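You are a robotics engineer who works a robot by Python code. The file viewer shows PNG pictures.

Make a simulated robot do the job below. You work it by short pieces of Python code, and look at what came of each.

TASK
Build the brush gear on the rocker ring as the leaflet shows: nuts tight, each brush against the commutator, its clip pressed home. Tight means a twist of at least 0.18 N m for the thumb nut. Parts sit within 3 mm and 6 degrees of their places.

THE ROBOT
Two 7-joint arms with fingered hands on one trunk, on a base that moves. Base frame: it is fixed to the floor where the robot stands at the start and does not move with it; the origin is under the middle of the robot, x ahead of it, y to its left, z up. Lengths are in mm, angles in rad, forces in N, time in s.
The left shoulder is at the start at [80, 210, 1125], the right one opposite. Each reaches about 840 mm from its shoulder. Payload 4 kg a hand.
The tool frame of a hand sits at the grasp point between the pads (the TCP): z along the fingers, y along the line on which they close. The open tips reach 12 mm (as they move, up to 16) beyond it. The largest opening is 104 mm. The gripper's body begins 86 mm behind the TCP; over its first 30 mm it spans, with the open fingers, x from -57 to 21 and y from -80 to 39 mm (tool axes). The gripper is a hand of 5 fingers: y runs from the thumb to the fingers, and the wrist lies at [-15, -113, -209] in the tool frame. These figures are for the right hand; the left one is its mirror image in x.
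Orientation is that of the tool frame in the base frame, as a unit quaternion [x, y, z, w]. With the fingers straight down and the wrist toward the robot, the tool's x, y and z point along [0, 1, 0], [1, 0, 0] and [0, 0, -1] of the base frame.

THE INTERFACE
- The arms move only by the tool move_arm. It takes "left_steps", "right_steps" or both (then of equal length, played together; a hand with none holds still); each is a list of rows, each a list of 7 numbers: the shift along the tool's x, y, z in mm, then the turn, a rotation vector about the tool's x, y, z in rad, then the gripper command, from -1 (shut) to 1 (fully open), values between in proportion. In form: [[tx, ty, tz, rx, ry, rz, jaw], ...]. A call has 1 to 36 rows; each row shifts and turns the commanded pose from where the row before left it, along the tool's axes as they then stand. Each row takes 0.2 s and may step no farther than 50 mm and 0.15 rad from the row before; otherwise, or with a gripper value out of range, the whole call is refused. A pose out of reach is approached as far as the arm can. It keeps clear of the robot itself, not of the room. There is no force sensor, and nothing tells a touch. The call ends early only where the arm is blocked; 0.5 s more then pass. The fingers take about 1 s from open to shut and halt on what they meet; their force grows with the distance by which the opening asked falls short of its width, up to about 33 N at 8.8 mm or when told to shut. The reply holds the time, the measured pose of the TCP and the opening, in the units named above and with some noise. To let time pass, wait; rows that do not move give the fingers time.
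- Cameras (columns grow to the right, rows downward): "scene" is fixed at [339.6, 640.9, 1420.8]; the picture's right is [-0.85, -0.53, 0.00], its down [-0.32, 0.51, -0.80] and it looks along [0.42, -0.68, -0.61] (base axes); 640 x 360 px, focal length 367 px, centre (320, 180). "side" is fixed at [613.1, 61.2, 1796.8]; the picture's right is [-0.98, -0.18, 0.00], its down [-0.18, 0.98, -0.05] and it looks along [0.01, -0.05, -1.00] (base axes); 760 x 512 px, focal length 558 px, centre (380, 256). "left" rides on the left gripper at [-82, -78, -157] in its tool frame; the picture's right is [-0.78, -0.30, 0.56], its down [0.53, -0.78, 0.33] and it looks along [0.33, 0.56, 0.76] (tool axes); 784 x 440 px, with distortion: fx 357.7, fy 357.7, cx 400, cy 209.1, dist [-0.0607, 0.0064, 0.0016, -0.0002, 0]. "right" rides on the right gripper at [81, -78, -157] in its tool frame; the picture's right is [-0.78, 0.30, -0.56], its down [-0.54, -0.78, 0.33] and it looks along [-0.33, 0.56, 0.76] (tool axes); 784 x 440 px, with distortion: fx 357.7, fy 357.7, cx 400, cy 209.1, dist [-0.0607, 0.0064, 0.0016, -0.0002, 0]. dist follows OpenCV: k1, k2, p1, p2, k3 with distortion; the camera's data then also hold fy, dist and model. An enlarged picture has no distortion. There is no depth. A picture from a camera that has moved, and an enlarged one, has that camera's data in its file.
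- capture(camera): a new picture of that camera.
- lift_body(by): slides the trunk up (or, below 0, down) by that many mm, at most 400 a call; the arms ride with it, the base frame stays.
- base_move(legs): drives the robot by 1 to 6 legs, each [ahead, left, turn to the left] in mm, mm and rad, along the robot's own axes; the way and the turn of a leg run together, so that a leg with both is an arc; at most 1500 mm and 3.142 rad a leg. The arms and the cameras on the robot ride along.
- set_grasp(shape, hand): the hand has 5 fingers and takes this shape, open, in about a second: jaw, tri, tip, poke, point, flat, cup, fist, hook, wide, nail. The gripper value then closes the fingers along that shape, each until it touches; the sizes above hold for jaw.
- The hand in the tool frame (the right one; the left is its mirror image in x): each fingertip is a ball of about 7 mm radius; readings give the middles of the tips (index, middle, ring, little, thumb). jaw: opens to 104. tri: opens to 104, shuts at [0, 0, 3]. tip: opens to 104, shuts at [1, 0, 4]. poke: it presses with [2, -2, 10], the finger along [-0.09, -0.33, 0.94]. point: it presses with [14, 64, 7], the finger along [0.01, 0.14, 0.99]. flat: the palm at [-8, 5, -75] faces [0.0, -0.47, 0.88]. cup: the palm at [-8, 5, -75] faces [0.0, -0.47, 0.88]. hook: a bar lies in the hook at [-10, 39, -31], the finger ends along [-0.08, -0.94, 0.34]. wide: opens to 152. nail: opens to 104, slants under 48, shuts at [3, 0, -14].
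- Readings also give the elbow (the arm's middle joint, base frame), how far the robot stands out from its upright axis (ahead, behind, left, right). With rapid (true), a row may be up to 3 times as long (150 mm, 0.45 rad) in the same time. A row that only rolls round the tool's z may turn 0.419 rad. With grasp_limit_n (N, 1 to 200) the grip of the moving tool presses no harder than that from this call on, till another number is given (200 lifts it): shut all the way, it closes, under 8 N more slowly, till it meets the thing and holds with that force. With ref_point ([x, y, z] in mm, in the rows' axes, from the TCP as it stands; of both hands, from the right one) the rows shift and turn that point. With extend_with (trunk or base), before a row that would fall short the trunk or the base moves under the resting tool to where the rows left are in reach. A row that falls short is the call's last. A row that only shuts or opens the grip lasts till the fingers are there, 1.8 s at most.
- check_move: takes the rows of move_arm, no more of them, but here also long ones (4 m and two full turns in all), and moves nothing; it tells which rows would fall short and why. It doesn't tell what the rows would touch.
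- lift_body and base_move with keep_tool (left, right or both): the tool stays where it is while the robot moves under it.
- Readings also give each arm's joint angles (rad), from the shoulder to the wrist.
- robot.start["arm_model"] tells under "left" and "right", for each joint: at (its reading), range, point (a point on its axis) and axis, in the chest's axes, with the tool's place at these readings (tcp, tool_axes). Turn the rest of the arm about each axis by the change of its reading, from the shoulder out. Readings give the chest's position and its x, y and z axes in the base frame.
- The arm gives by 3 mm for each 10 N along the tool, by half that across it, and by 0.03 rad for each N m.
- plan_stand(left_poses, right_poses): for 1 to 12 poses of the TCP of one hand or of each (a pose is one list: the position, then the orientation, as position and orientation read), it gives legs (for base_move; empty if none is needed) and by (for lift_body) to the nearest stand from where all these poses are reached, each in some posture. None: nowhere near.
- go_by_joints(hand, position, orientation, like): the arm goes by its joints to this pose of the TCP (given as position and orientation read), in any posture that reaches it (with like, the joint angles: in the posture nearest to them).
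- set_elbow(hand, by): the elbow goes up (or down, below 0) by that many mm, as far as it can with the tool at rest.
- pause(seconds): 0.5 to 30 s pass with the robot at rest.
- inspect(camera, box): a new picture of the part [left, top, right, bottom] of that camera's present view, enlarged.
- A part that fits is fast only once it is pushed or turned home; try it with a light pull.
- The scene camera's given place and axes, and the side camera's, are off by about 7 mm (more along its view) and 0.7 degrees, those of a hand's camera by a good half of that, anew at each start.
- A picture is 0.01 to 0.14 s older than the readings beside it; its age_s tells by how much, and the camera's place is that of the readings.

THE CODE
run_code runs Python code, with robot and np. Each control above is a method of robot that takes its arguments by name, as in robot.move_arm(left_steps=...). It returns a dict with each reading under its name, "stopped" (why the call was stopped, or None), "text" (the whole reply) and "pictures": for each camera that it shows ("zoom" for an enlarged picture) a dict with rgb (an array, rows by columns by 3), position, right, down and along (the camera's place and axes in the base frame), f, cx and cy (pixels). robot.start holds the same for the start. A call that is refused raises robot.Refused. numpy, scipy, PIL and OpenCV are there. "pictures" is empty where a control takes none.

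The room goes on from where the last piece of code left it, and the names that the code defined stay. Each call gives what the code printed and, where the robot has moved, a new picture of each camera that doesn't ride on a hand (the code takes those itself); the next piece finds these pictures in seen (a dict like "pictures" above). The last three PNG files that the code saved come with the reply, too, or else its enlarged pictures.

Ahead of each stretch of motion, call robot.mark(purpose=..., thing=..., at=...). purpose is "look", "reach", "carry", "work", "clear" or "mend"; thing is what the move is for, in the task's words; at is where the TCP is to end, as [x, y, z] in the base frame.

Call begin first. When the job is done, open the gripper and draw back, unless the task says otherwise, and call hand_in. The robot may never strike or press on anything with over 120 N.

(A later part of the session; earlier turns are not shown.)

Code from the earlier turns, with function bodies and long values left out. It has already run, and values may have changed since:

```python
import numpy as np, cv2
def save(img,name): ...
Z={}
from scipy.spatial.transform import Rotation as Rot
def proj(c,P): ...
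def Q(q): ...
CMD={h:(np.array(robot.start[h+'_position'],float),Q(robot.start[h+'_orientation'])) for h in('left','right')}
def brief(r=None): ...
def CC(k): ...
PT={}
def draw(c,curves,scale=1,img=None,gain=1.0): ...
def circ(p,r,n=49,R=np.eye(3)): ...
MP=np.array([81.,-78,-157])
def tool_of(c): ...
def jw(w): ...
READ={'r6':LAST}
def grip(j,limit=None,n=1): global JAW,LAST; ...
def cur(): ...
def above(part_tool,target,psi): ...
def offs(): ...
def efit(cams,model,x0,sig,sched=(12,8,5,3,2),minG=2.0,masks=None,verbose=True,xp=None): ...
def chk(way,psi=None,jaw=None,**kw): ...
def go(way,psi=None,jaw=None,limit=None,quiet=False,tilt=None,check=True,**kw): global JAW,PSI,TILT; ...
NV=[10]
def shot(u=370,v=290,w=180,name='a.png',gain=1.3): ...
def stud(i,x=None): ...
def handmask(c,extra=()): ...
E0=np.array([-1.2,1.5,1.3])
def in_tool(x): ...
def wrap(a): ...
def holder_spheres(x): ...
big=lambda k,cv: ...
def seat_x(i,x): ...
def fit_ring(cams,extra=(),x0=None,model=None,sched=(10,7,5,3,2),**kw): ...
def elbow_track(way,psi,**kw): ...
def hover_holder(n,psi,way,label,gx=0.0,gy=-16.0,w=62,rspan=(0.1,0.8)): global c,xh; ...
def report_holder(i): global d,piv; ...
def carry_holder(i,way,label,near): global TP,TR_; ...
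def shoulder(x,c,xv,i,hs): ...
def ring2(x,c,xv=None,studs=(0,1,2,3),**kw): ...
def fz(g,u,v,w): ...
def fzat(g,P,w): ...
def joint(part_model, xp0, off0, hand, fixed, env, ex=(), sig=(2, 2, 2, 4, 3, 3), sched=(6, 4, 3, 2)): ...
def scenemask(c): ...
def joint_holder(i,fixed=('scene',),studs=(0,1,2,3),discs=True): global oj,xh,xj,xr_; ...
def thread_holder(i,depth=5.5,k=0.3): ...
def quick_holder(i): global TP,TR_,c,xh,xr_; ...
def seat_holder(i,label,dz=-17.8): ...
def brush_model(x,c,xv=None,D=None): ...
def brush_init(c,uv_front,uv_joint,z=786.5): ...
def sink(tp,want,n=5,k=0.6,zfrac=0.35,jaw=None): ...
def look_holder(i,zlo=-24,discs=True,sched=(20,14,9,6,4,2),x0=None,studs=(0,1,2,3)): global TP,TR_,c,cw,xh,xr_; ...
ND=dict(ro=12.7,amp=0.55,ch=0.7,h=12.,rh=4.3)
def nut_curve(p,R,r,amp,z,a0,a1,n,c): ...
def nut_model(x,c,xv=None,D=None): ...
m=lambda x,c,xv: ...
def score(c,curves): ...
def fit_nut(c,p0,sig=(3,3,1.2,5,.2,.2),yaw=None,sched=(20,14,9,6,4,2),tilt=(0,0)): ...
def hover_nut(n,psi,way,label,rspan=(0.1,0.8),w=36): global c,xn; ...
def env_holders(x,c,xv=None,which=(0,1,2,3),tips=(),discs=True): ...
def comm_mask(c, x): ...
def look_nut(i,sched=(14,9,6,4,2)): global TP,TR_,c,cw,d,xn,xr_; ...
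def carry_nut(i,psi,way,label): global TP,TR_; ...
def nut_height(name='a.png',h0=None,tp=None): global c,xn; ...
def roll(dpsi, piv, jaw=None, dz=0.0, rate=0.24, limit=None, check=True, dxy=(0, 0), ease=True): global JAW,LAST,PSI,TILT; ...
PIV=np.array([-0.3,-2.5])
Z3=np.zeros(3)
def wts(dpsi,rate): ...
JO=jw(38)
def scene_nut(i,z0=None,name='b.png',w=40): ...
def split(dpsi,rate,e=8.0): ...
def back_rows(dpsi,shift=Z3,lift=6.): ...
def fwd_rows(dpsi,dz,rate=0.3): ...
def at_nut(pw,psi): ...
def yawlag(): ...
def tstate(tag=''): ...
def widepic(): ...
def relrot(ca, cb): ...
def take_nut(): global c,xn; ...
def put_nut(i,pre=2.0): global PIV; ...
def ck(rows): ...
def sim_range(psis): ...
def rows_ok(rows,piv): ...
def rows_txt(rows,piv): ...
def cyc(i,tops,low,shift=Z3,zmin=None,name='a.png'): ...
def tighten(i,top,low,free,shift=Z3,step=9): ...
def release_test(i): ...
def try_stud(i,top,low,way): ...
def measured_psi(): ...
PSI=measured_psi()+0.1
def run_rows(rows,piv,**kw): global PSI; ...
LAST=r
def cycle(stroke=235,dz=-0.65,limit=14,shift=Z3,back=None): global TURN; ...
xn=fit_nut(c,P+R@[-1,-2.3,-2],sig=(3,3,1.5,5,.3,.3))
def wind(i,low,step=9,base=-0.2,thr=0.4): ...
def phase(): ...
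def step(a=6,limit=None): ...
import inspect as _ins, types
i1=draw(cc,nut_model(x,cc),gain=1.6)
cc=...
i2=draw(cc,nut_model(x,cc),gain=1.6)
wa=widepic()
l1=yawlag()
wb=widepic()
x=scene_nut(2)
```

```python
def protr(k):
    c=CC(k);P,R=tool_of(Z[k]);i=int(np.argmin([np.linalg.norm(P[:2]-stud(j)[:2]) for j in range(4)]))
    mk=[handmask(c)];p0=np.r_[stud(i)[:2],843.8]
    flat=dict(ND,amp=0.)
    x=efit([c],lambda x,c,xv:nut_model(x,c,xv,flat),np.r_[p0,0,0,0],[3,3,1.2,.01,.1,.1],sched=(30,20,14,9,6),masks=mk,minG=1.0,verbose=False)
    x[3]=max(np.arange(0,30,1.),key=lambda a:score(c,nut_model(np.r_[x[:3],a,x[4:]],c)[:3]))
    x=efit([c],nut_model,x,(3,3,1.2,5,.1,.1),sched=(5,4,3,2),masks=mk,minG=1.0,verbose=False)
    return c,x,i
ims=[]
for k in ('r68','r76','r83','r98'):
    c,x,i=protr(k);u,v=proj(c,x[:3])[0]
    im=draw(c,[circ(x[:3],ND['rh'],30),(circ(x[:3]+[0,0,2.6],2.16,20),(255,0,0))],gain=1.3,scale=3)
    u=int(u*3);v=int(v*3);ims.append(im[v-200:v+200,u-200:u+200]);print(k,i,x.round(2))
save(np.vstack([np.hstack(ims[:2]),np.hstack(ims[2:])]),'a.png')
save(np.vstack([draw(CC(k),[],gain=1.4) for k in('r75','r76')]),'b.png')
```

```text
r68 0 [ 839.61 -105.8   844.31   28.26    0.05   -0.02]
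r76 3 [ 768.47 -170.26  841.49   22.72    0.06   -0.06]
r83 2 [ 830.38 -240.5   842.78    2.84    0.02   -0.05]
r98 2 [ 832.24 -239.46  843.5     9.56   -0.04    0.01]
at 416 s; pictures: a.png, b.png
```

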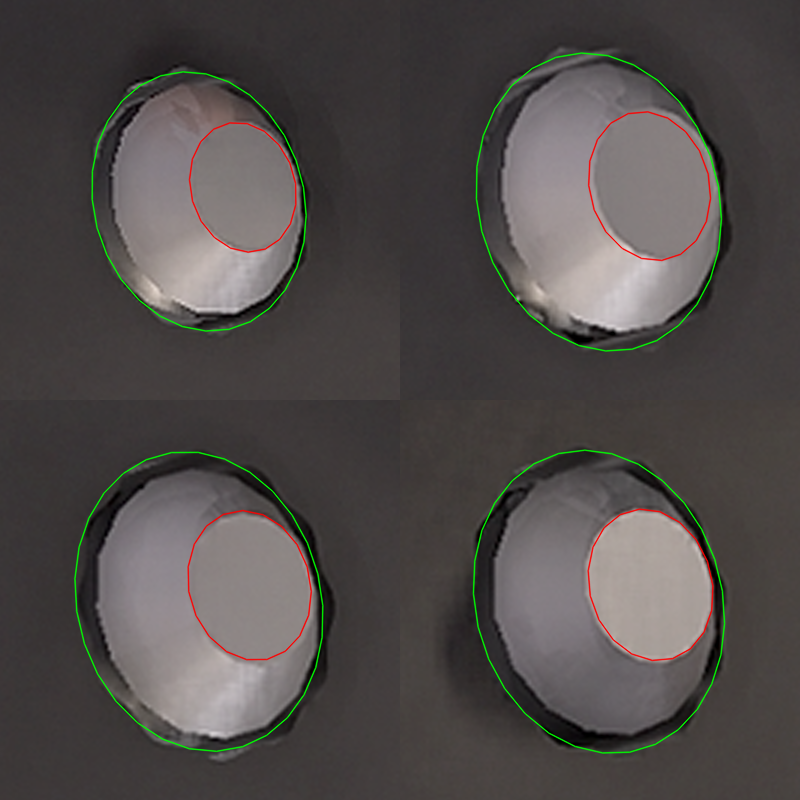

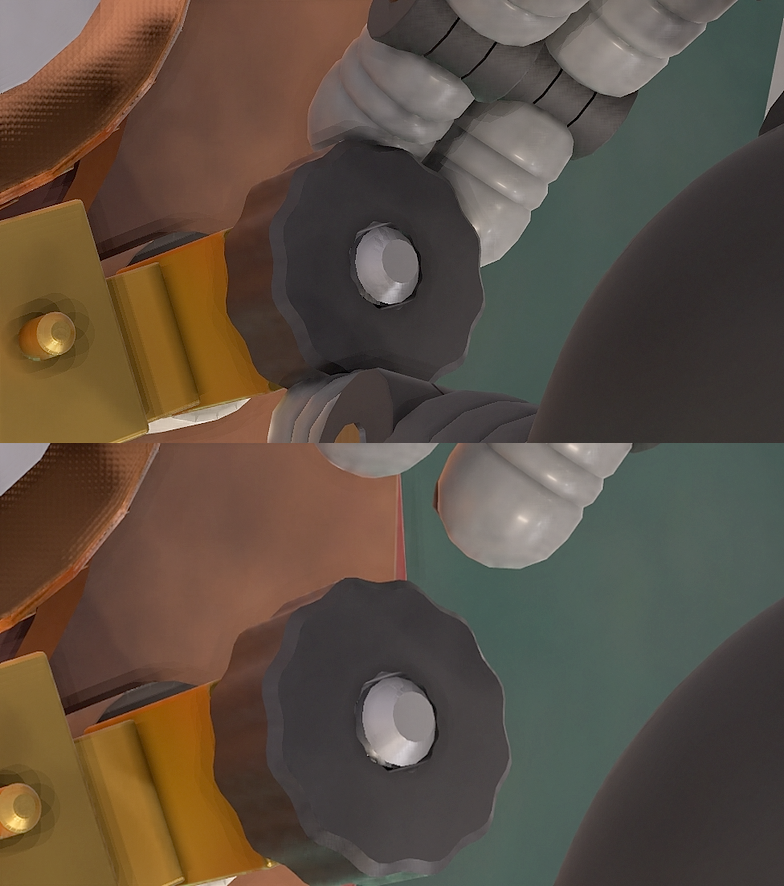

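```python
tg=above([PIV[0],PIV[1],0],[*stud(3)[:2],853],-12)-E0*[1,1,0]
robot.mark(purpose='reach',thing='second thumb nut, to finish tightening',at=[tg[0],tg[1],842])
go([cur()+[-3,3,14],(cur()+tg)/2+[0,0,20],tg+[0,0,10],tg],-12,JO,rspan=(0.1,0.9))
c=shot(385,280,160,name=None);xn=fit_nut(c,np.r_[stud(3)[:2],843.8]);save(draw(c,nut_model(xn,c),gain=1.5),'a.png')
```

```text
34 right hand would fall short: row 23 (row 23: the arm would meet the robot's body; short by 2.0 mm and 0.07 rad; another posture of the arm reaches the last pose; with extend_with the robot looks for a place from which the rows are in reach)
right fingertips at the last pose, as now bent (base frame): [[800.0, -168.0, 849.0], [797.0, -184.0, 849.0], [762.0, -194.0, 915.0], [759.0, -205.0, 921.0], [745.0, -164.0, 850.0]]
Traceback (most recent call last):
  File "code131", line 3, in <module>
    go([cur()+[-3,3,14],(cur()+tg)/2+[0,0,20],tg+[0,0,10],tg],-12,JO,rspan=(0.1,0.9))
    ~~^^^^^^^^^^^^^^^^^^^^^^^^^^^^^^^^^^^^^^^^^^^^^^^^^^^^^^^^^^^^^^^^^^^^^^^^^^^^^^^
  File "code34", line 20, in go
    if check and not chk(way,psi,jaw,tilt=tilt,**kw): raise RuntimeError('not in reach')
                                                      ^^^^^^^^^^^^^^^^^^^^^^^^^^^^^^^^^^
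RuntimeError: not in reach
at 416 s; pictures: scene, side
```

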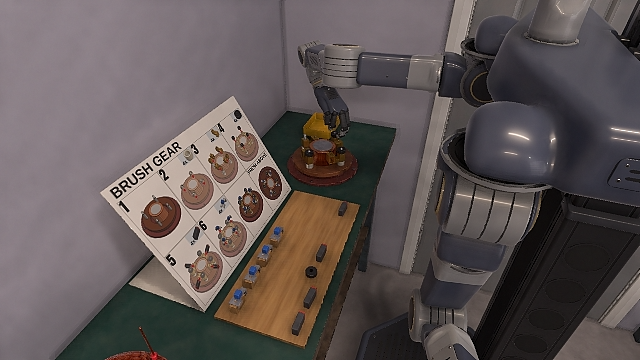

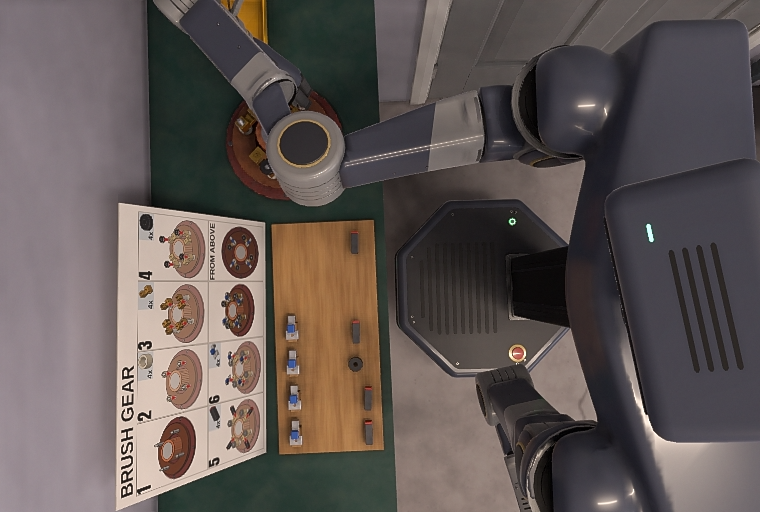

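```python
for ps_ in (-12,-40,-60,-80):
  for rs in ((0.1,0.9),(0,0.5)):
    tg=above([PIV[0],PIV[1],0],[*stud(3)[:2],853],ps_)-E0*[1,1,0]
    print(ps_,rs,chk([cur()+[-3,3,14],(cur()+tg)/2+[0,0,20],tg+[0,0,10],tg],ps_,JO,rspan=rs))
print([ (j['range'],round(j['at'],2)) for j in robot.start['arm_model']['right']['joints']] if 'joints' in robot.start['arm_model']['right'] else robot.start['arm_model']['right'])
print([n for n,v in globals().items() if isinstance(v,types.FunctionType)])
```

```text
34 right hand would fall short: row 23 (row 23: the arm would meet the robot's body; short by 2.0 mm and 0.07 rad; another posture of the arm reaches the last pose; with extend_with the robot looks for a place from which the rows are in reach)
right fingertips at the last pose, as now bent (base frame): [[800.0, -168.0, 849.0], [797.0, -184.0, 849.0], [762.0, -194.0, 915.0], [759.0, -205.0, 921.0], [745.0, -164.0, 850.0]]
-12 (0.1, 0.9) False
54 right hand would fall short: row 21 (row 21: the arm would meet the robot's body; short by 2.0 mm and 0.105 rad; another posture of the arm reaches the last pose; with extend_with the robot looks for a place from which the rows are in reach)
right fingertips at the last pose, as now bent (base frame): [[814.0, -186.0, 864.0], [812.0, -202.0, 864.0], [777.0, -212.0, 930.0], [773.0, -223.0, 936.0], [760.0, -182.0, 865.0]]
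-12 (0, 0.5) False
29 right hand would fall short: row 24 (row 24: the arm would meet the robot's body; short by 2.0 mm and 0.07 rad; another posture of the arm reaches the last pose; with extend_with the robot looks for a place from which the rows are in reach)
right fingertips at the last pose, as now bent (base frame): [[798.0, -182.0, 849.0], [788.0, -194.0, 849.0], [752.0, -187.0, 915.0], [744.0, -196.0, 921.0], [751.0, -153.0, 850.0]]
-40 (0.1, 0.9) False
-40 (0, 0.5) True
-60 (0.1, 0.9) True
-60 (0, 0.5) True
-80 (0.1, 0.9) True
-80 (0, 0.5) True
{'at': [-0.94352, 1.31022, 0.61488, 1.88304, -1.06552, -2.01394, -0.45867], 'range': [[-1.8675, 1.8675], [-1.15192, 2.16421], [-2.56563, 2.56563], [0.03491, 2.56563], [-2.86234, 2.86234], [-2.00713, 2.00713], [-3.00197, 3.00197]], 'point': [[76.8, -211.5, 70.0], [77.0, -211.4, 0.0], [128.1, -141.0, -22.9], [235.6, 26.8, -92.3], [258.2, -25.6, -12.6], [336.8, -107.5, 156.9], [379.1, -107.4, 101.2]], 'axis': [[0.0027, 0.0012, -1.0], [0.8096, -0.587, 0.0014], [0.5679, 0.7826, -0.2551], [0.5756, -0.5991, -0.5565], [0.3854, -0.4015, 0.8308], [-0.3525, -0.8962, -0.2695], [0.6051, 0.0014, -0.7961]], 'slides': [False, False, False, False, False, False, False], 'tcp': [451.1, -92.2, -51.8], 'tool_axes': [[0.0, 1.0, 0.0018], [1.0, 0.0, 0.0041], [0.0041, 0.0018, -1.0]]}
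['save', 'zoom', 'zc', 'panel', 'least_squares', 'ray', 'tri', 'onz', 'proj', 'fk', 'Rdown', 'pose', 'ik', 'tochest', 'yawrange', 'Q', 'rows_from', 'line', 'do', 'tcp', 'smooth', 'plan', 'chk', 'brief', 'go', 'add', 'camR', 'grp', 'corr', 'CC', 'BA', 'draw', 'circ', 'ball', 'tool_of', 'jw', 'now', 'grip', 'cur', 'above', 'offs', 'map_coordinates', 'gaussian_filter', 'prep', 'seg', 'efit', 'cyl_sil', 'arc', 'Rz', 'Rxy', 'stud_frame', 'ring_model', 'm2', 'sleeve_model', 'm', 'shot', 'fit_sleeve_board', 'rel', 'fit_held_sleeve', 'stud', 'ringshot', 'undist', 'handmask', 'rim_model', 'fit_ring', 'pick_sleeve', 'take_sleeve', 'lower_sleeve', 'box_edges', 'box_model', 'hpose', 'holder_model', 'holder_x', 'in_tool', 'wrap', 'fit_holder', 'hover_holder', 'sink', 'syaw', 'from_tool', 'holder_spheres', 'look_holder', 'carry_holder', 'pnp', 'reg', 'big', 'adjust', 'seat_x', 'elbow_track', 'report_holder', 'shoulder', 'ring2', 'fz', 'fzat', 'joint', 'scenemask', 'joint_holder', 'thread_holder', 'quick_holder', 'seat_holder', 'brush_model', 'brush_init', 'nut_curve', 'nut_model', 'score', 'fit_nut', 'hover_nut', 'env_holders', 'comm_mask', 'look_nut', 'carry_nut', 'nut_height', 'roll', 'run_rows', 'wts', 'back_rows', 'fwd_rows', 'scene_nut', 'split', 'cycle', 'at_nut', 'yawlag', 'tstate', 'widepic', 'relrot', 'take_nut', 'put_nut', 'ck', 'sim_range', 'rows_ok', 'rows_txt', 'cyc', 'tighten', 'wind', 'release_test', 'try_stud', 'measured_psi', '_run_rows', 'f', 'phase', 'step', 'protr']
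at 416 s; pictures: scene, side
```

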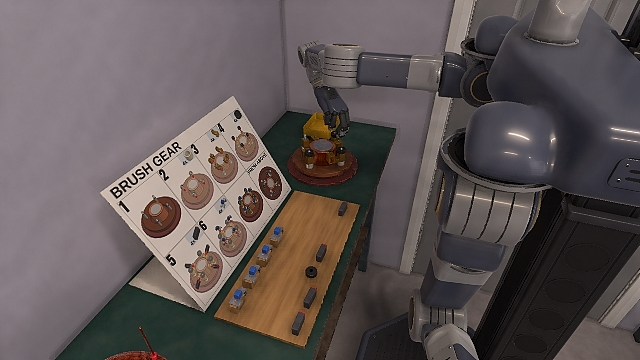

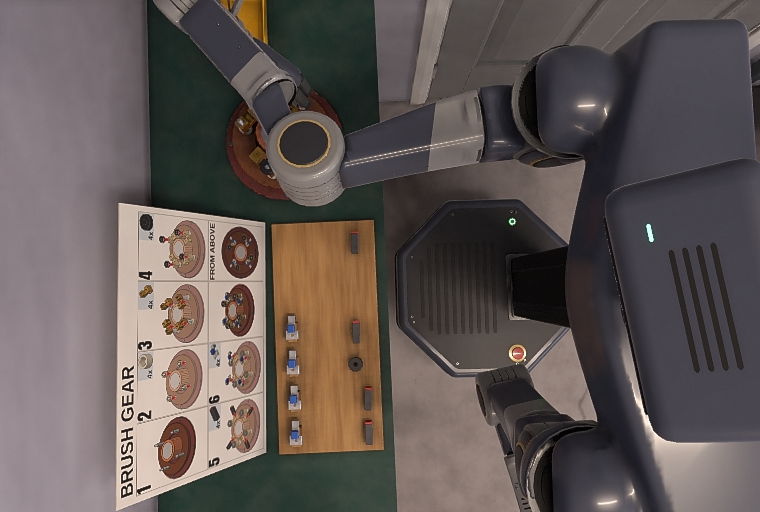

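```python
tg=above([PIV[0],PIV[1],0],[*stud(3)[:2],853],-62)-E0*[1,1,0]
robot.mark(purpose='reach',thing='second thumb nut, to finish tightening',at=[tg[0],tg[1],842])
go([cur()+[-3,3,14],(cur()+tg)/2+[0,0,20],tg+[0,0,10],tg],-62,JO,rspan=(0.05,0.9))
c=shot(385,280,160,name=None);xn=fit_nut(c,np.r_[stud(3)[:2],843.8]);save(draw(c,nut_model(xn,c),gain=1.5),'a.png')
```

```text
t 421.3 P [ 771.6 -170.9  853.9] err [-0.7  2.5  0.9] rot err deg [ 0.33 -0.39 -0.34] w 38.9 tips [8.2, 26.1, 3.7] [-0.5, -27.5, 3.1] elbow [495.6, 112.8, 1160.3] q [-1.11  1.66  1.89  2.01 -1.9  -0.68  0.64]
fit n 179 of 190 med 0.62 inl 0.72
nut [ 767.34 -168.95  841.33   23.21    0.09   -0.19] in tool [-2.59 -2.72 10.76]
at 421 s; pictures: scene, side, a.png
```

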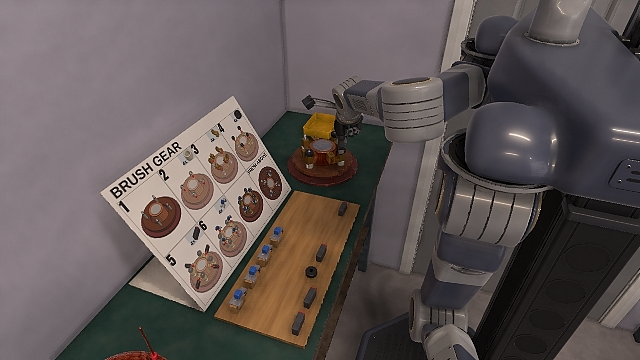

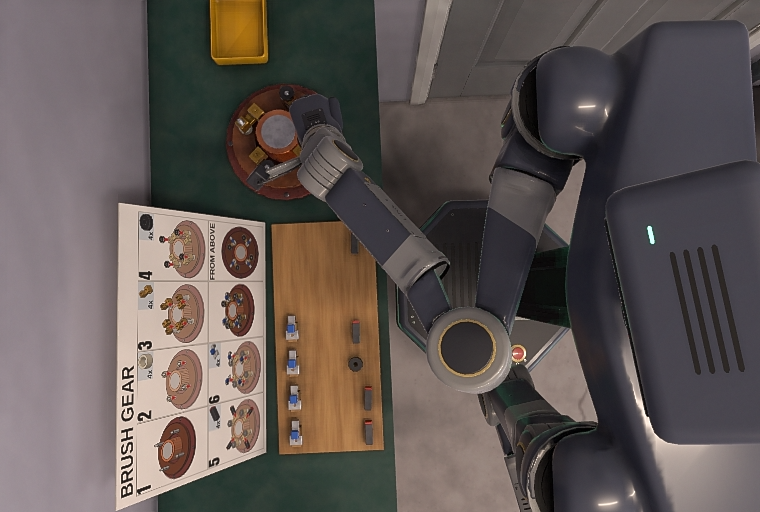

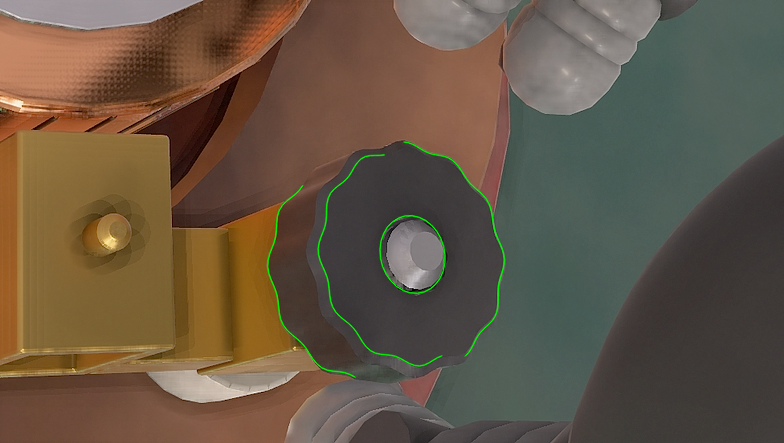

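```python
r=robot.set_elbow(hand='right',by=-130);LAST=r;brief();print(r['stopped'])
c=shot(385,280,160,name=None);xn=fit_nut(c,np.r_[stud(3)[:2],843.8],sig=(3,3,.6,5,.2,.2));save(draw(c,nut_model(xn,c),gain=1.5),'a.png')
```

```text
t 422.6 P [ 772.2 -170.8  852.6] err [-0.1  2.6 -0.4] rot err deg [ 0.28 -0.17 -0.57] w 38.9 tips [8.2, 26.1, 3.7] [-0.5, -27.5, 3.1] elbow [470.5, 108.8, 1030.7] q [-1.19  1.25  1.62  2.   -1.57 -1.09  0.55]
None
fit n 178 of 190 med 0.59 inl 0.72
nut [ 768.28 -169.99  843.07   22.88    0.12   -0.2 ] in tool [-2.8  -2.53 10.67]
at 423 s; pictures: scene, side, a.png
```

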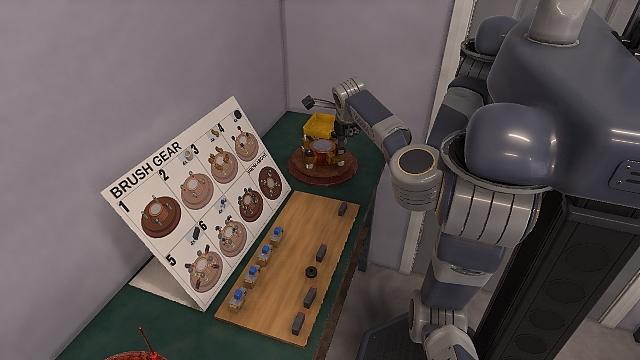

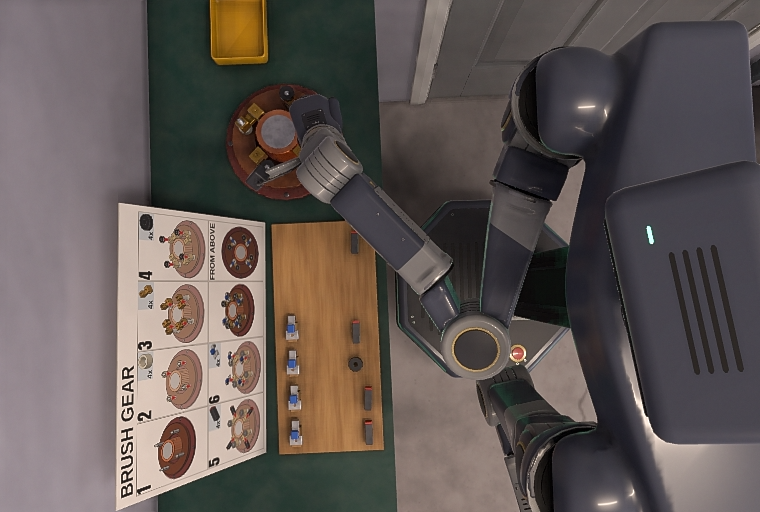

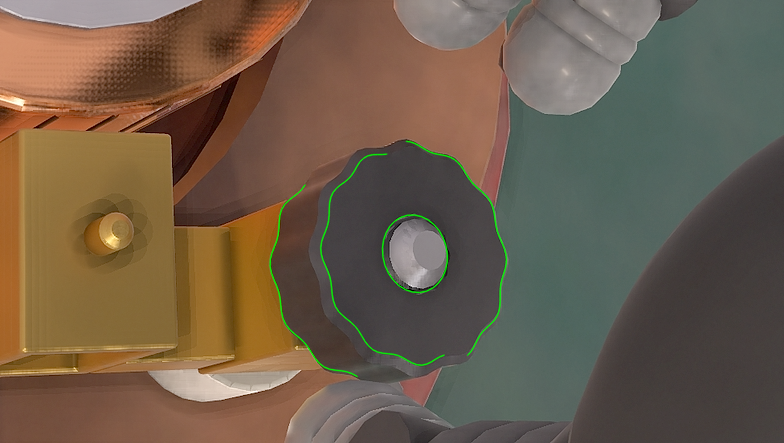

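```python
robot.mark(purpose='work',thing='tighten second thumb nut',at=[770,-169,842])
sink(in_tool(xn)[0],[-0.3,-2.5,-1.2],k=0.0,n=3)
l0=yawlag();grip(-1,25,3)
p,cc,x=phase();print('start lobes',p,'lag',l0,yawlag(),offs());i1=draw(cc,nut_model(x,cc),gain=1.6)
for _ in range(3):
    p,cc,x=step(6)
    if LAST['right_fingertips'][4][0]<-3.5 or yawlag()>l0+1.0: break
save(np.vstack([i1,draw(cc,nut_model(x,cc),gain=1.6)]),'a.png')
```

```text
t 423.7 P [ 769.5 -172.3  840.8] err [-0.5  2.2 -0.3] rot err deg [ 0.25 -0.06 -0.57] w 38.9 tips [8.2, 26.1, 3.7] [-0.5, -27.5, 3.1] elbow [465.5, 101.3, 1025.2] q [-1.2   1.23  1.66  2.   -1.54 -1.07  0.56]
grip w 14.3 [[9.1, 11.7, 3.9], [-8.9, 10.2, 3.1], [-0.6, -21.6, 3.3]] None
start lobes 23.8 lag -0.5670604054698942 -0.5942190770808164 [-0.94873951  1.70194853 -0.33458427]
psi -68 lag -0.21 err [-1.   0.2 -0.7] lobes 23.9 tips x [12.1 -7.6 -2.2] w 11.7
psi -74 lag -0.37 err [-1.1 -0.  -0.8] lobes 22.8 tips x [ 5.8 -6.2 -4. ] w 12.1
at 427 s; pictures: scene, side, a.png
```

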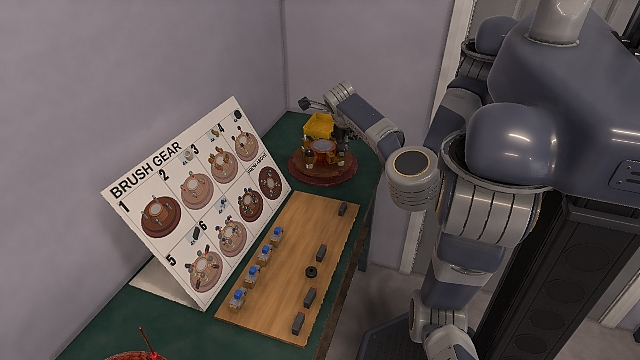

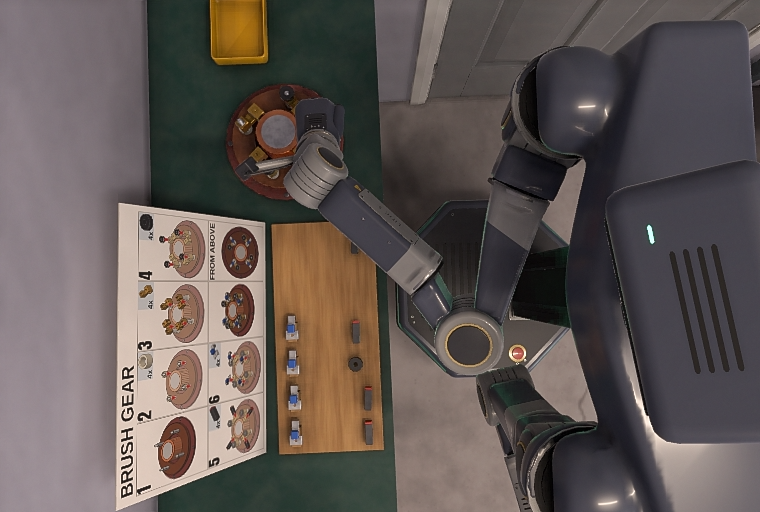

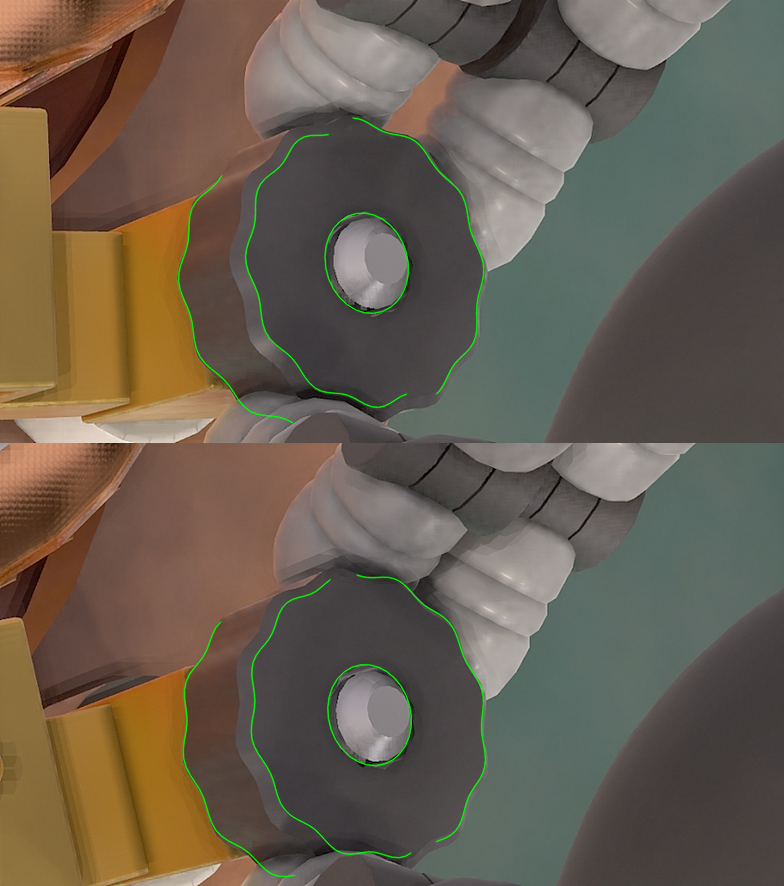

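```python
for k in ['r%d'%n for n in list(range(85,99))+list(range(NV[0]-2,NV[0]+1))]:
    c,x,i=protr(k);P,R=tool_of(Z[k]);t=R.T@(x[:3]-P);t=MP+(t-MP)*((-1.5-MP[2])/(t[2]-MP[2]));T=np.array(READ[k]['right_fingertips'])
    Rr=Q(READ[k]['right_orientation']);print(k,i,t.round(1),'lobe',round(x[3],1),'tips',T[[0,1,4],:2].tolist(),'yaw read',round(np.degrees(np.arctan2(Rr[1,1],Rr[0,1])),2),'cam',round(np.degrees(np.arctan2(R[1,1],R[0,1])),2))
```

```text
r85 2 [-0.6 -2.  -1.5] lobe 7.3 tips [[9.4, 13.1], [-9.1, 13.7], [0.4, -20.3]] yaw read -125.75 cam -125.79
r86 2 [-1.3 -1.7 -1.5] lobe 3.3 tips [[9.7, 13.6], [-10.2, 12.3], [-0.3, -19.3]] yaw read -132.09 cam -132.12
r87 2 [-1.7 -1.3 -1.5] lobe -0.3 tips [[9.7, 13.6], [-10.2, 12.3], [-0.3, -19.3]] yaw read -137.8 cam -137.91
r88 2 [-1.3 -1.7 -1.5] lobe 24.2 tips [[9.7, 13.6], [-10.2, 12.3], [-0.3, -19.3]] yaw read -144.0 cam -143.91
r89 2 [-1.7 -1.7 -1.5] lobe 21.8 tips [[9.1, 12.2], [-9.9, 12.8], [-1.2, -19.0]] yaw read -149.85 cam -149.84
r90 2 [-1.6 -1.4 -1.5] lobe 13.1 tips [[9.1, 12.2], [-10.3, 11.6], [0.2, -19.3]] yaw read -155.66 cam -155.64
r91 2 [-1.5 -1.4 -1.5] lobe 7.6 tips [[9.8, 11.5], [-10.3, 11.6], [0.2, -19.3]] yaw read -161.93 cam -161.84
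r92 2 [-0.7 -2.  -1.5] lobe 0.1 tips [[8.3, 13.3], [-8.3, 12.3], [0.2, -20.9]] yaw read -167.66 cam -167.65
r93 2 [-1.5 -2.  -1.5] lobe 27.7 tips [[8.3, 13.3], [-7.9, 13.0], [-1.2, -20.0]] yaw read -173.68 cam -173.76
r94 2 [-1.4 -2.  -1.5] lobe 22.5 tips [[8.3, 13.3], [-7.6, 13.7], [-1.2, -20.0]] yaw read -179.59 cam -179.65
r95 2 [-1.7 -1.8 -1.5] lobe 17.0 tips [[8.3, 13.3], [-7.6, 13.7], [-1.2, -20.0]] yaw read 174.16 cam 174.28
r96 2 [-0.8 -2.1 -1.5] lobe 14.0 tips [[8.3, 13.2], [-7.6, 13.7], [-1.2, -20.0]] yaw read 168.72 cam 168.65
r97 2 [-0.7 -2.2 -1.5] lobe 9.5 tips [[8.3, 13.2], [-7.6, 13.7], [-1.2, -20.0]] yaw read 162.91 cam 162.76
r98 2 [ 1.2 -1.9 -1.5] lobe 9.6 tips [[8.3, 13.2], [-8.7, 11.0], [-0.7, -19.5]] yaw read 157.57 cam 157.44
r101 3 [ 0.8 -3.8 -1.5] lobe 23.6 tips [[9.1, 11.7], [-8.9, 10.2], [-0.6, -21.6]] yaw read -62.59 cam -62.6
r102 3 [ 0.5 -3.9 -1.5] lobe 23.8 tips [[12.1, 11.1], [-7.6, 9.9], [-2.2, -22.2]] yaw read -68.21 cam -68.24
r103 3 [ 0.3 -4.4 -1.5] lobe 22.7 tips [[5.8, 12.0], [-6.2, 9.6], [-4.0, -21.8]] yaw read -74.37 cam -74.48
at 427 s; pictures: none, as the robot has not moved
```

```python
run_rows([(Z3,0,jw(34))],PIV,check=False,limit=200)
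c=shot(400,275,130,name=None);c,x,i=protr('r%d'%NV[0]);P,R=tool_of(Z['r%d'%NV[0]]);t=R.T@(x[:3]-P);t=MP+(t-MP)*((-1.5-MP[2])/(t[2]-MP[2]));print(t,x)
sh=CMD['right'][1]@np.r_[t[:2]-[-1.8,-1.7],0];print(sh)
run_rows([(sh,0,jw(34)),(Z3,0,jw(34))],PIV,check=False);l0=yawlag()
grip(-1,25,3)
def ph2():
    p,cc,x=phase();P,R=tool_of(Z['r%d'%NV[0]]);t=R.T@(x[:3]-P);t=MP+(t-MP)*((-1.5-MP[2])/(t[2]-MP[2]));return p,cc,x,t
p,cc,x,t=ph2();print('start lobes',p,'lag',l0,yawlag(),offs(),t);save(draw(cc,nut_model(x,cc),gain=1.6),'a.png')
```

```text
t 428.9 P [ 769.5 -173.5  840.3] err [-0.1  1.3 -0.8] rot err deg [-0.11 -0.02 -0.49] w 36.3 tips [7.6, 23.8, 4.7] [-0.5, -26.2, 3.6] elbow [477.8, 101.2, 1025.6] q [-1.16  1.22  1.62  1.92 -1.69 -1.18  0.83]
[-0.78883671 -3.60456061 -1.5       ] [ 768.2771567  -169.0414168   842.12305207   22.81037732    0.06180465   -0.0498813 ]
[0.44702449 2.10949553 0.        ]
t 429.6 P [ 770.7 -171.6  840.1] err [ 0.7  1.  -1. ] rot err deg [-0.11 -0.02 -0.49] w 36.3 tips [7.6, 23.8, 4.7] [-0.5, -26.2, 3.6] elbow [476.8, 103.4, 1019.2] q [-1.16  1.22  1.62  1.91 -1.69 -1.18  0.84]
grip w 18.3 [[9.1, 12.9, 4.2], [-8.9, 12.6, 2.7], [0.2, -19.5, 3.0]] None
start lobes 23.0 lag -0.4851482659749788 -0.4851482659749788 [ 0.76532728  1.14638852 -1.23458427] [-1.96246781 -1.23188811 -1.5       ]
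at 431 s; pictures: scene, side, a.png
```

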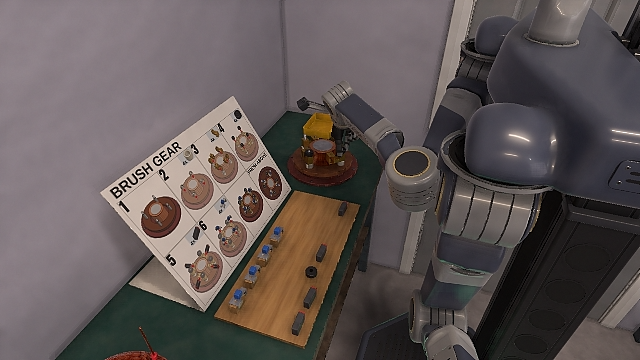

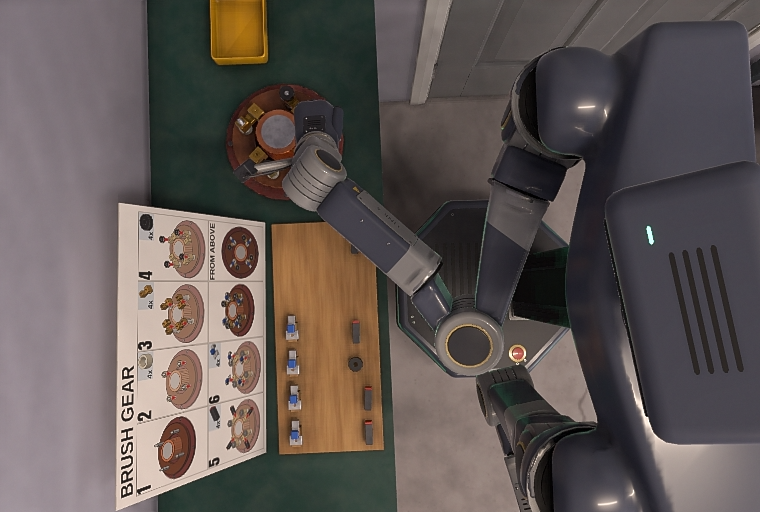

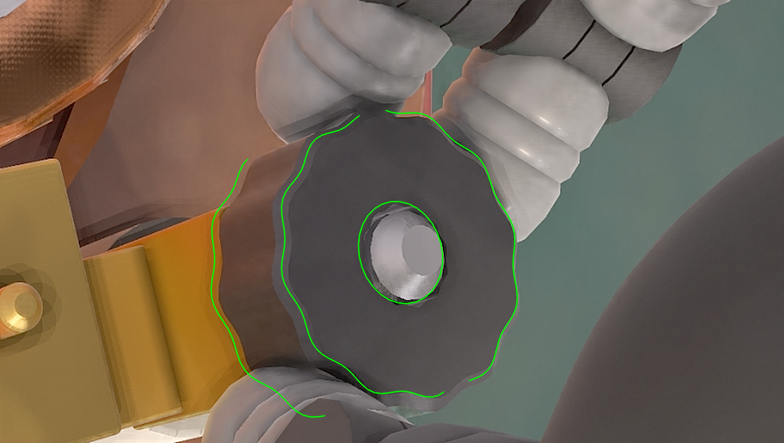

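```python
PIV=(-1.3,-1.8)
grip(-1,25,1)
for _ in range(4):
    p,cc,x=step(6)
    if LAST['right_fingertips'][4][0]<-3.5 or yawlag()>l0+0.9: break
save(draw(cc,nut_model(x,cc),gain=1.6),'a.png')
```

```text
grip w 16.2 [[9.1, 12.9, 4.2], [-10.3, 11.6, 2.8], [0.2, -19.5, 3.0]] None
psi -80 lag -0.48 err [ 1.2  1.2 -1.1] lobes 23.1 tips x [ 8.5 -9.8 -2.5] w 15.6
psi -86 lag -0.1 err [ 1.1  1.2 -0.5] lobes 24.9 tips x [ 8.5 -9.8 -4. ] w 15.6
at 434 s; pictures: scene, side, a.png
```

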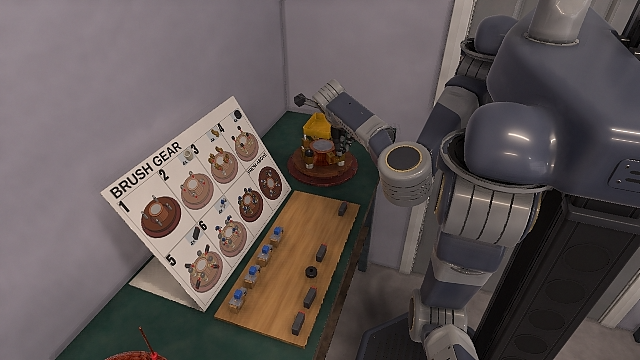

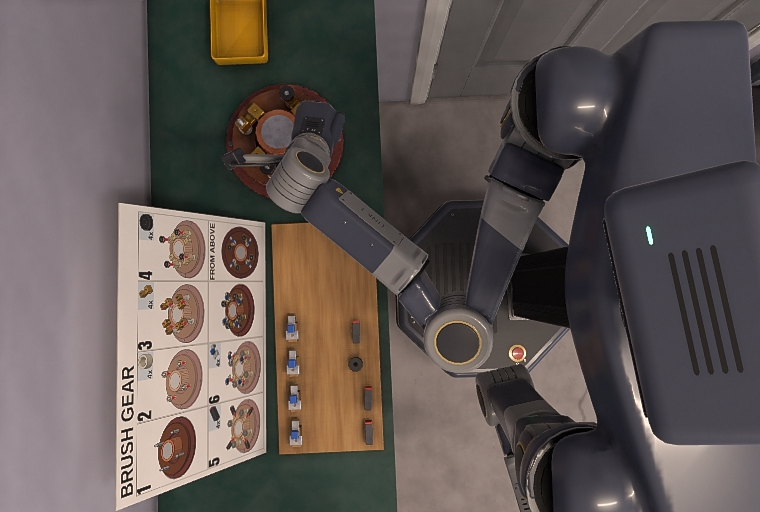

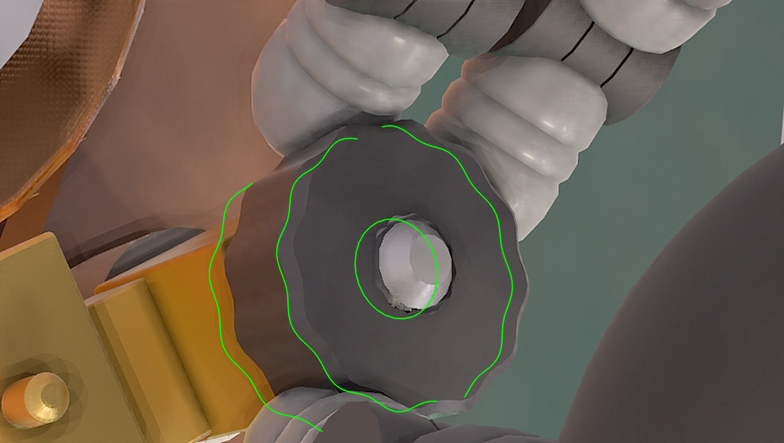

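```python
for _ in range(2):
    run_rows([(Z3,-2.5,-1),(Z3,-2.5,-1)],PIV,quiet=True,check=False)
    shot(400,275,130,name=None);c,x,i=protr('r%d'%NV[0]);P,R=tool_of(Z['r%d'%NV[0]]);t=R.T@(x[:3]-P);t=MP+(t-MP)*((-2.5-MP[2])/(t[2]-MP[2]))
    T=np.array(LAST['right_fingertips']);print(PSI,'lag',round(yawlag(),2),'cam',round(wrap(np.degrees(np.arctan2(R[1,1],R[0,1]))-PSI),2),'lobes',round(x[3]%30,1),'nut',t.round(1),T[[0,1,4]].tolist(),offs())
    if T[4,0]-t[0]<-3.5 or yawlag()>l0+0.9: break
save(draw(c,nut_model(x,c),gain=1.6),'a.png')
```

```text
-91.0 lag -0.03 cam -0.17 lobes 22.6 nut [-3.  -2.2 -2.5] [[9.4, 10.6, 3.2], [-9.8, 13.4, 2.5], [-5.0, -19.8, 2.1]] [ 1.24272706  0.99686001 -0.53458427]
-96.0 lag -0.07 cam -0.17 lobes 22.2 nut [-2.9 -1.9 -2.5] [[9.4, 10.6, 3.2], [-9.5, 12.6, 4.2], [-5.0, -19.8, 2.1]] [ 1.0063875   1.20047244 -0.73458427]
at 435 s; pictures: scene, side, a.png
```

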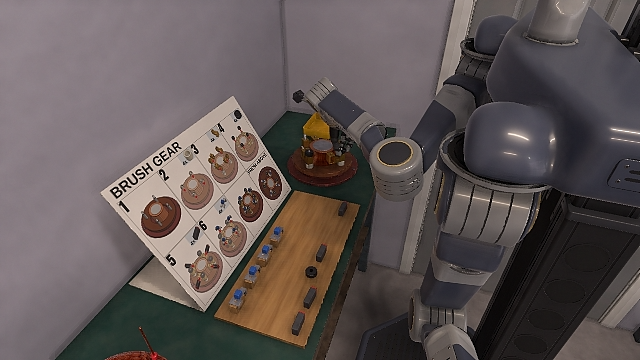

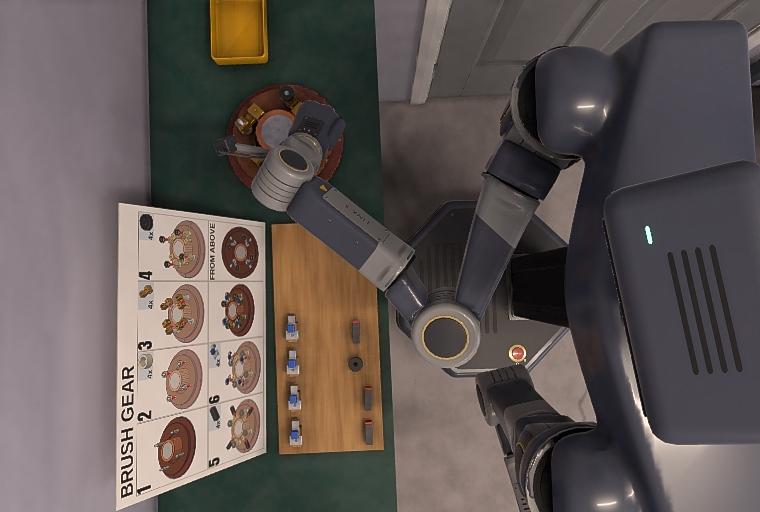

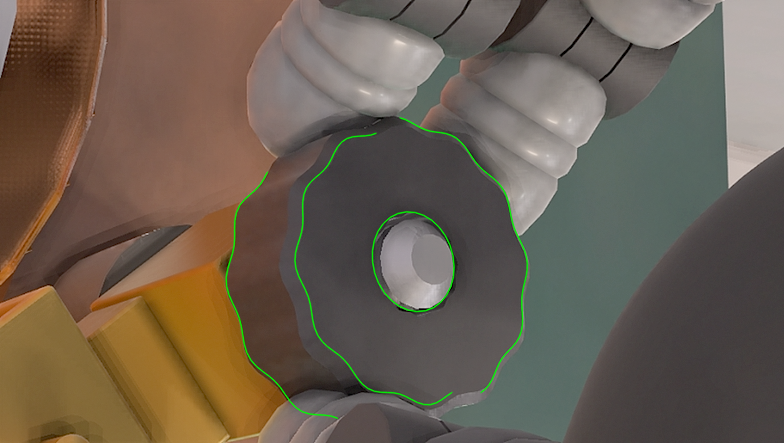

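```python
run_rows([(Z3,-2.5,-1),(Z3,-2.5,-1)],PIV,quiet=True,check=False,limit=200)
shot(400,275,130,name=None);c,x,i=protr('r%d'%NV[0]);P,R=tool_of(Z['r%d'%NV[0]]);t=R.T@(x[:3]-P);t=MP+(t-MP)*((-2.5-MP[2])/(t[2]-MP[2]))
T=np.array(LAST['right_fingertips']);print(PSI,'lag',round(yawlag(),2),'cam',round(wrap(np.degrees(np.arctan2(R[1,1],R[0,1]))-PSI),2),'lobes',round(x[3]%30,1),'nut',t.round(1),T[[0,1,4]].tolist(),offs())
save(draw(c,nut_model(x,c),gain=1.6),'a.png')
release_test(3);brief()
```

```text
-101.0 lag -0.02 cam -0.09 lobes 22.8 nut [ 1.5 -3.2 -2.5] [[7.1, 12.6, 4.0], [-10.9, 8.1, 2.1], [-1.6, -19.8, 1.1]] [-2.72154442  1.08942665 -0.73458427]
hand moved [ 3.34 -1.27  0.85] turned deg [ 0.071 -0.158 -0.186] n 297 med 0.71
spring-back deg: reading 0.34 picture 0.19 -> N m 0.11
t 437.9 P [ 769.5 -173.   842.3] err [0.3 0.3 1.2] rot err deg [-0.01 -0.11 -0.36] w 39.1 tips [8.6, 27.1, 4.2] [-1.3, -28.8, 3.6] elbow [523.0, 97.8, 1032.9] q [-1.01  1.26  1.57  1.71 -1.88 -1.43  1.32]
at 438 s; pictures: scene, side, a.png
```

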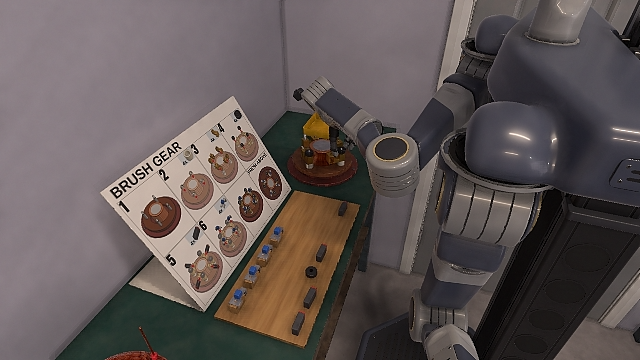

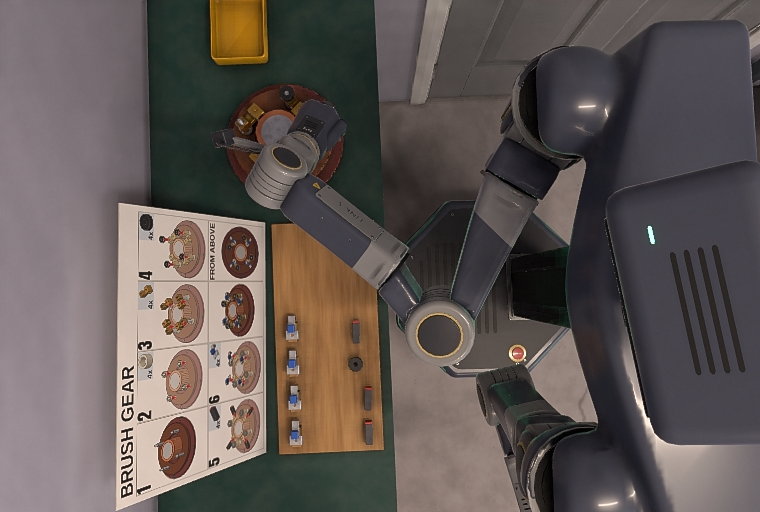

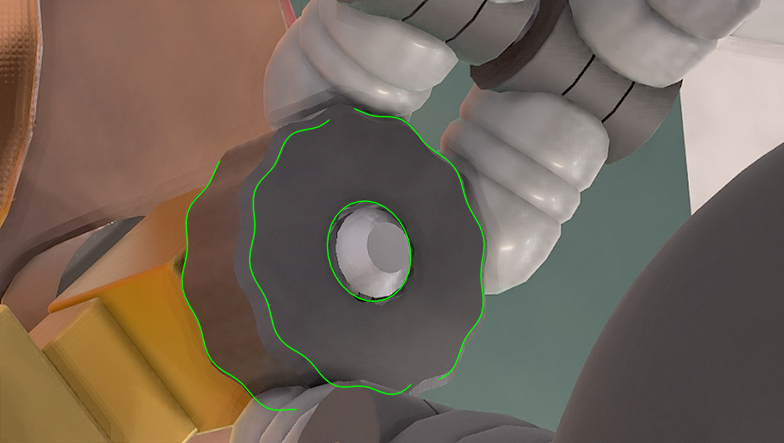

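```python
PIV=(-0.3,-2.5)
print(PT['nutD'])
hover_nut('nutD',30,[cur()+[0,0,50],(730,20,893)],'last thumb nut')
```

```text
[630.06487045 207.19627839 781.40834349]
t 445.0 P [636.7 207.9 805.1] err [4.6 1.7 3.1] rot err deg [ 0.1  -0.06 -0.51] w 36.9 tips [8.5, 26.8, 3.9] [-0.2, -26.8, 3.0] elbow [399.8, -70.5, 849.3] q [-1.59  0.44  0.7   1.76 -0.6  -1.5   0.41]
fit n 170 of 190 med 0.27 inl 0.91
nut [629.78 207.79 780.68  22.94   0.05   0.12] in tool [ 2.72 -6.2  22.91]
at 445 s; pictures: scene, side, a.png
```

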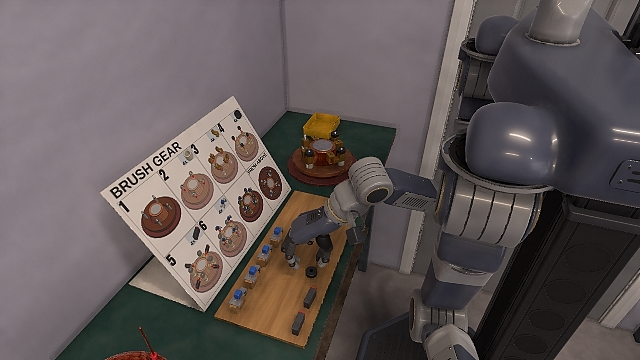

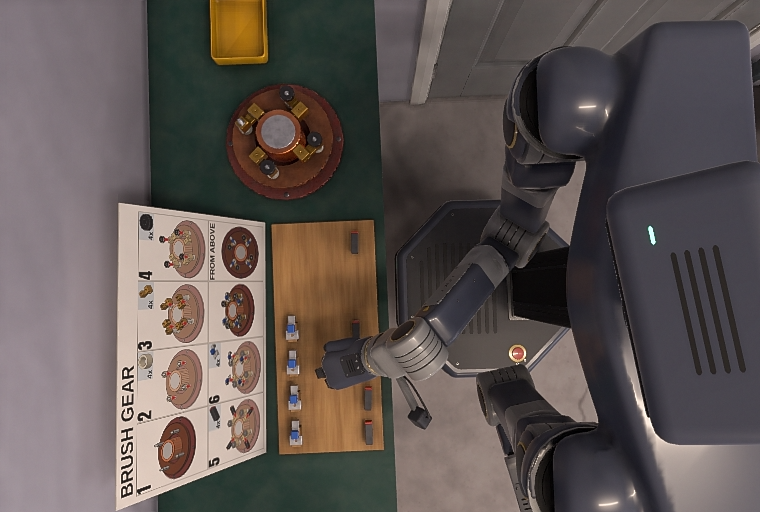

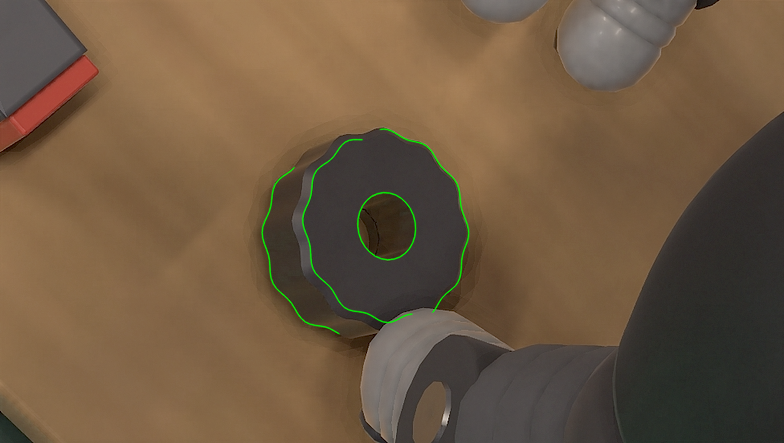

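```python
sink(in_tool(xn)[0],[0,-2.0,-0.8],k=0.5,n=5)
c=shot(385,280,160,name=None);xn=fit_nut(c,np.r_[xn[:2],780.7]);save(draw(c,nut_model(xn,c),gain=1.5),'a.png')
```

```text
t 446.3 P [633.9 209.2 781.7] err [3.9 2.6 2.5] rot err deg [ 0.1  -0.06 -0.51] w 36.9 tips [8.5, 26.8, 3.9] [-0.2, -26.8, 3.0] elbow [408.8, -84.3, 842.0] q [-1.57  0.39  0.65  1.73 -0.57 -1.46  0.48]
fit n 132 of 190 med 0.88 inl 0.58
nut [626.24 207.64 785.68  20.02  -0.08  -0.16] in tool [ 3.48 -7.07 -4.32]
at 446 s; pictures: scene, side, a.png
```

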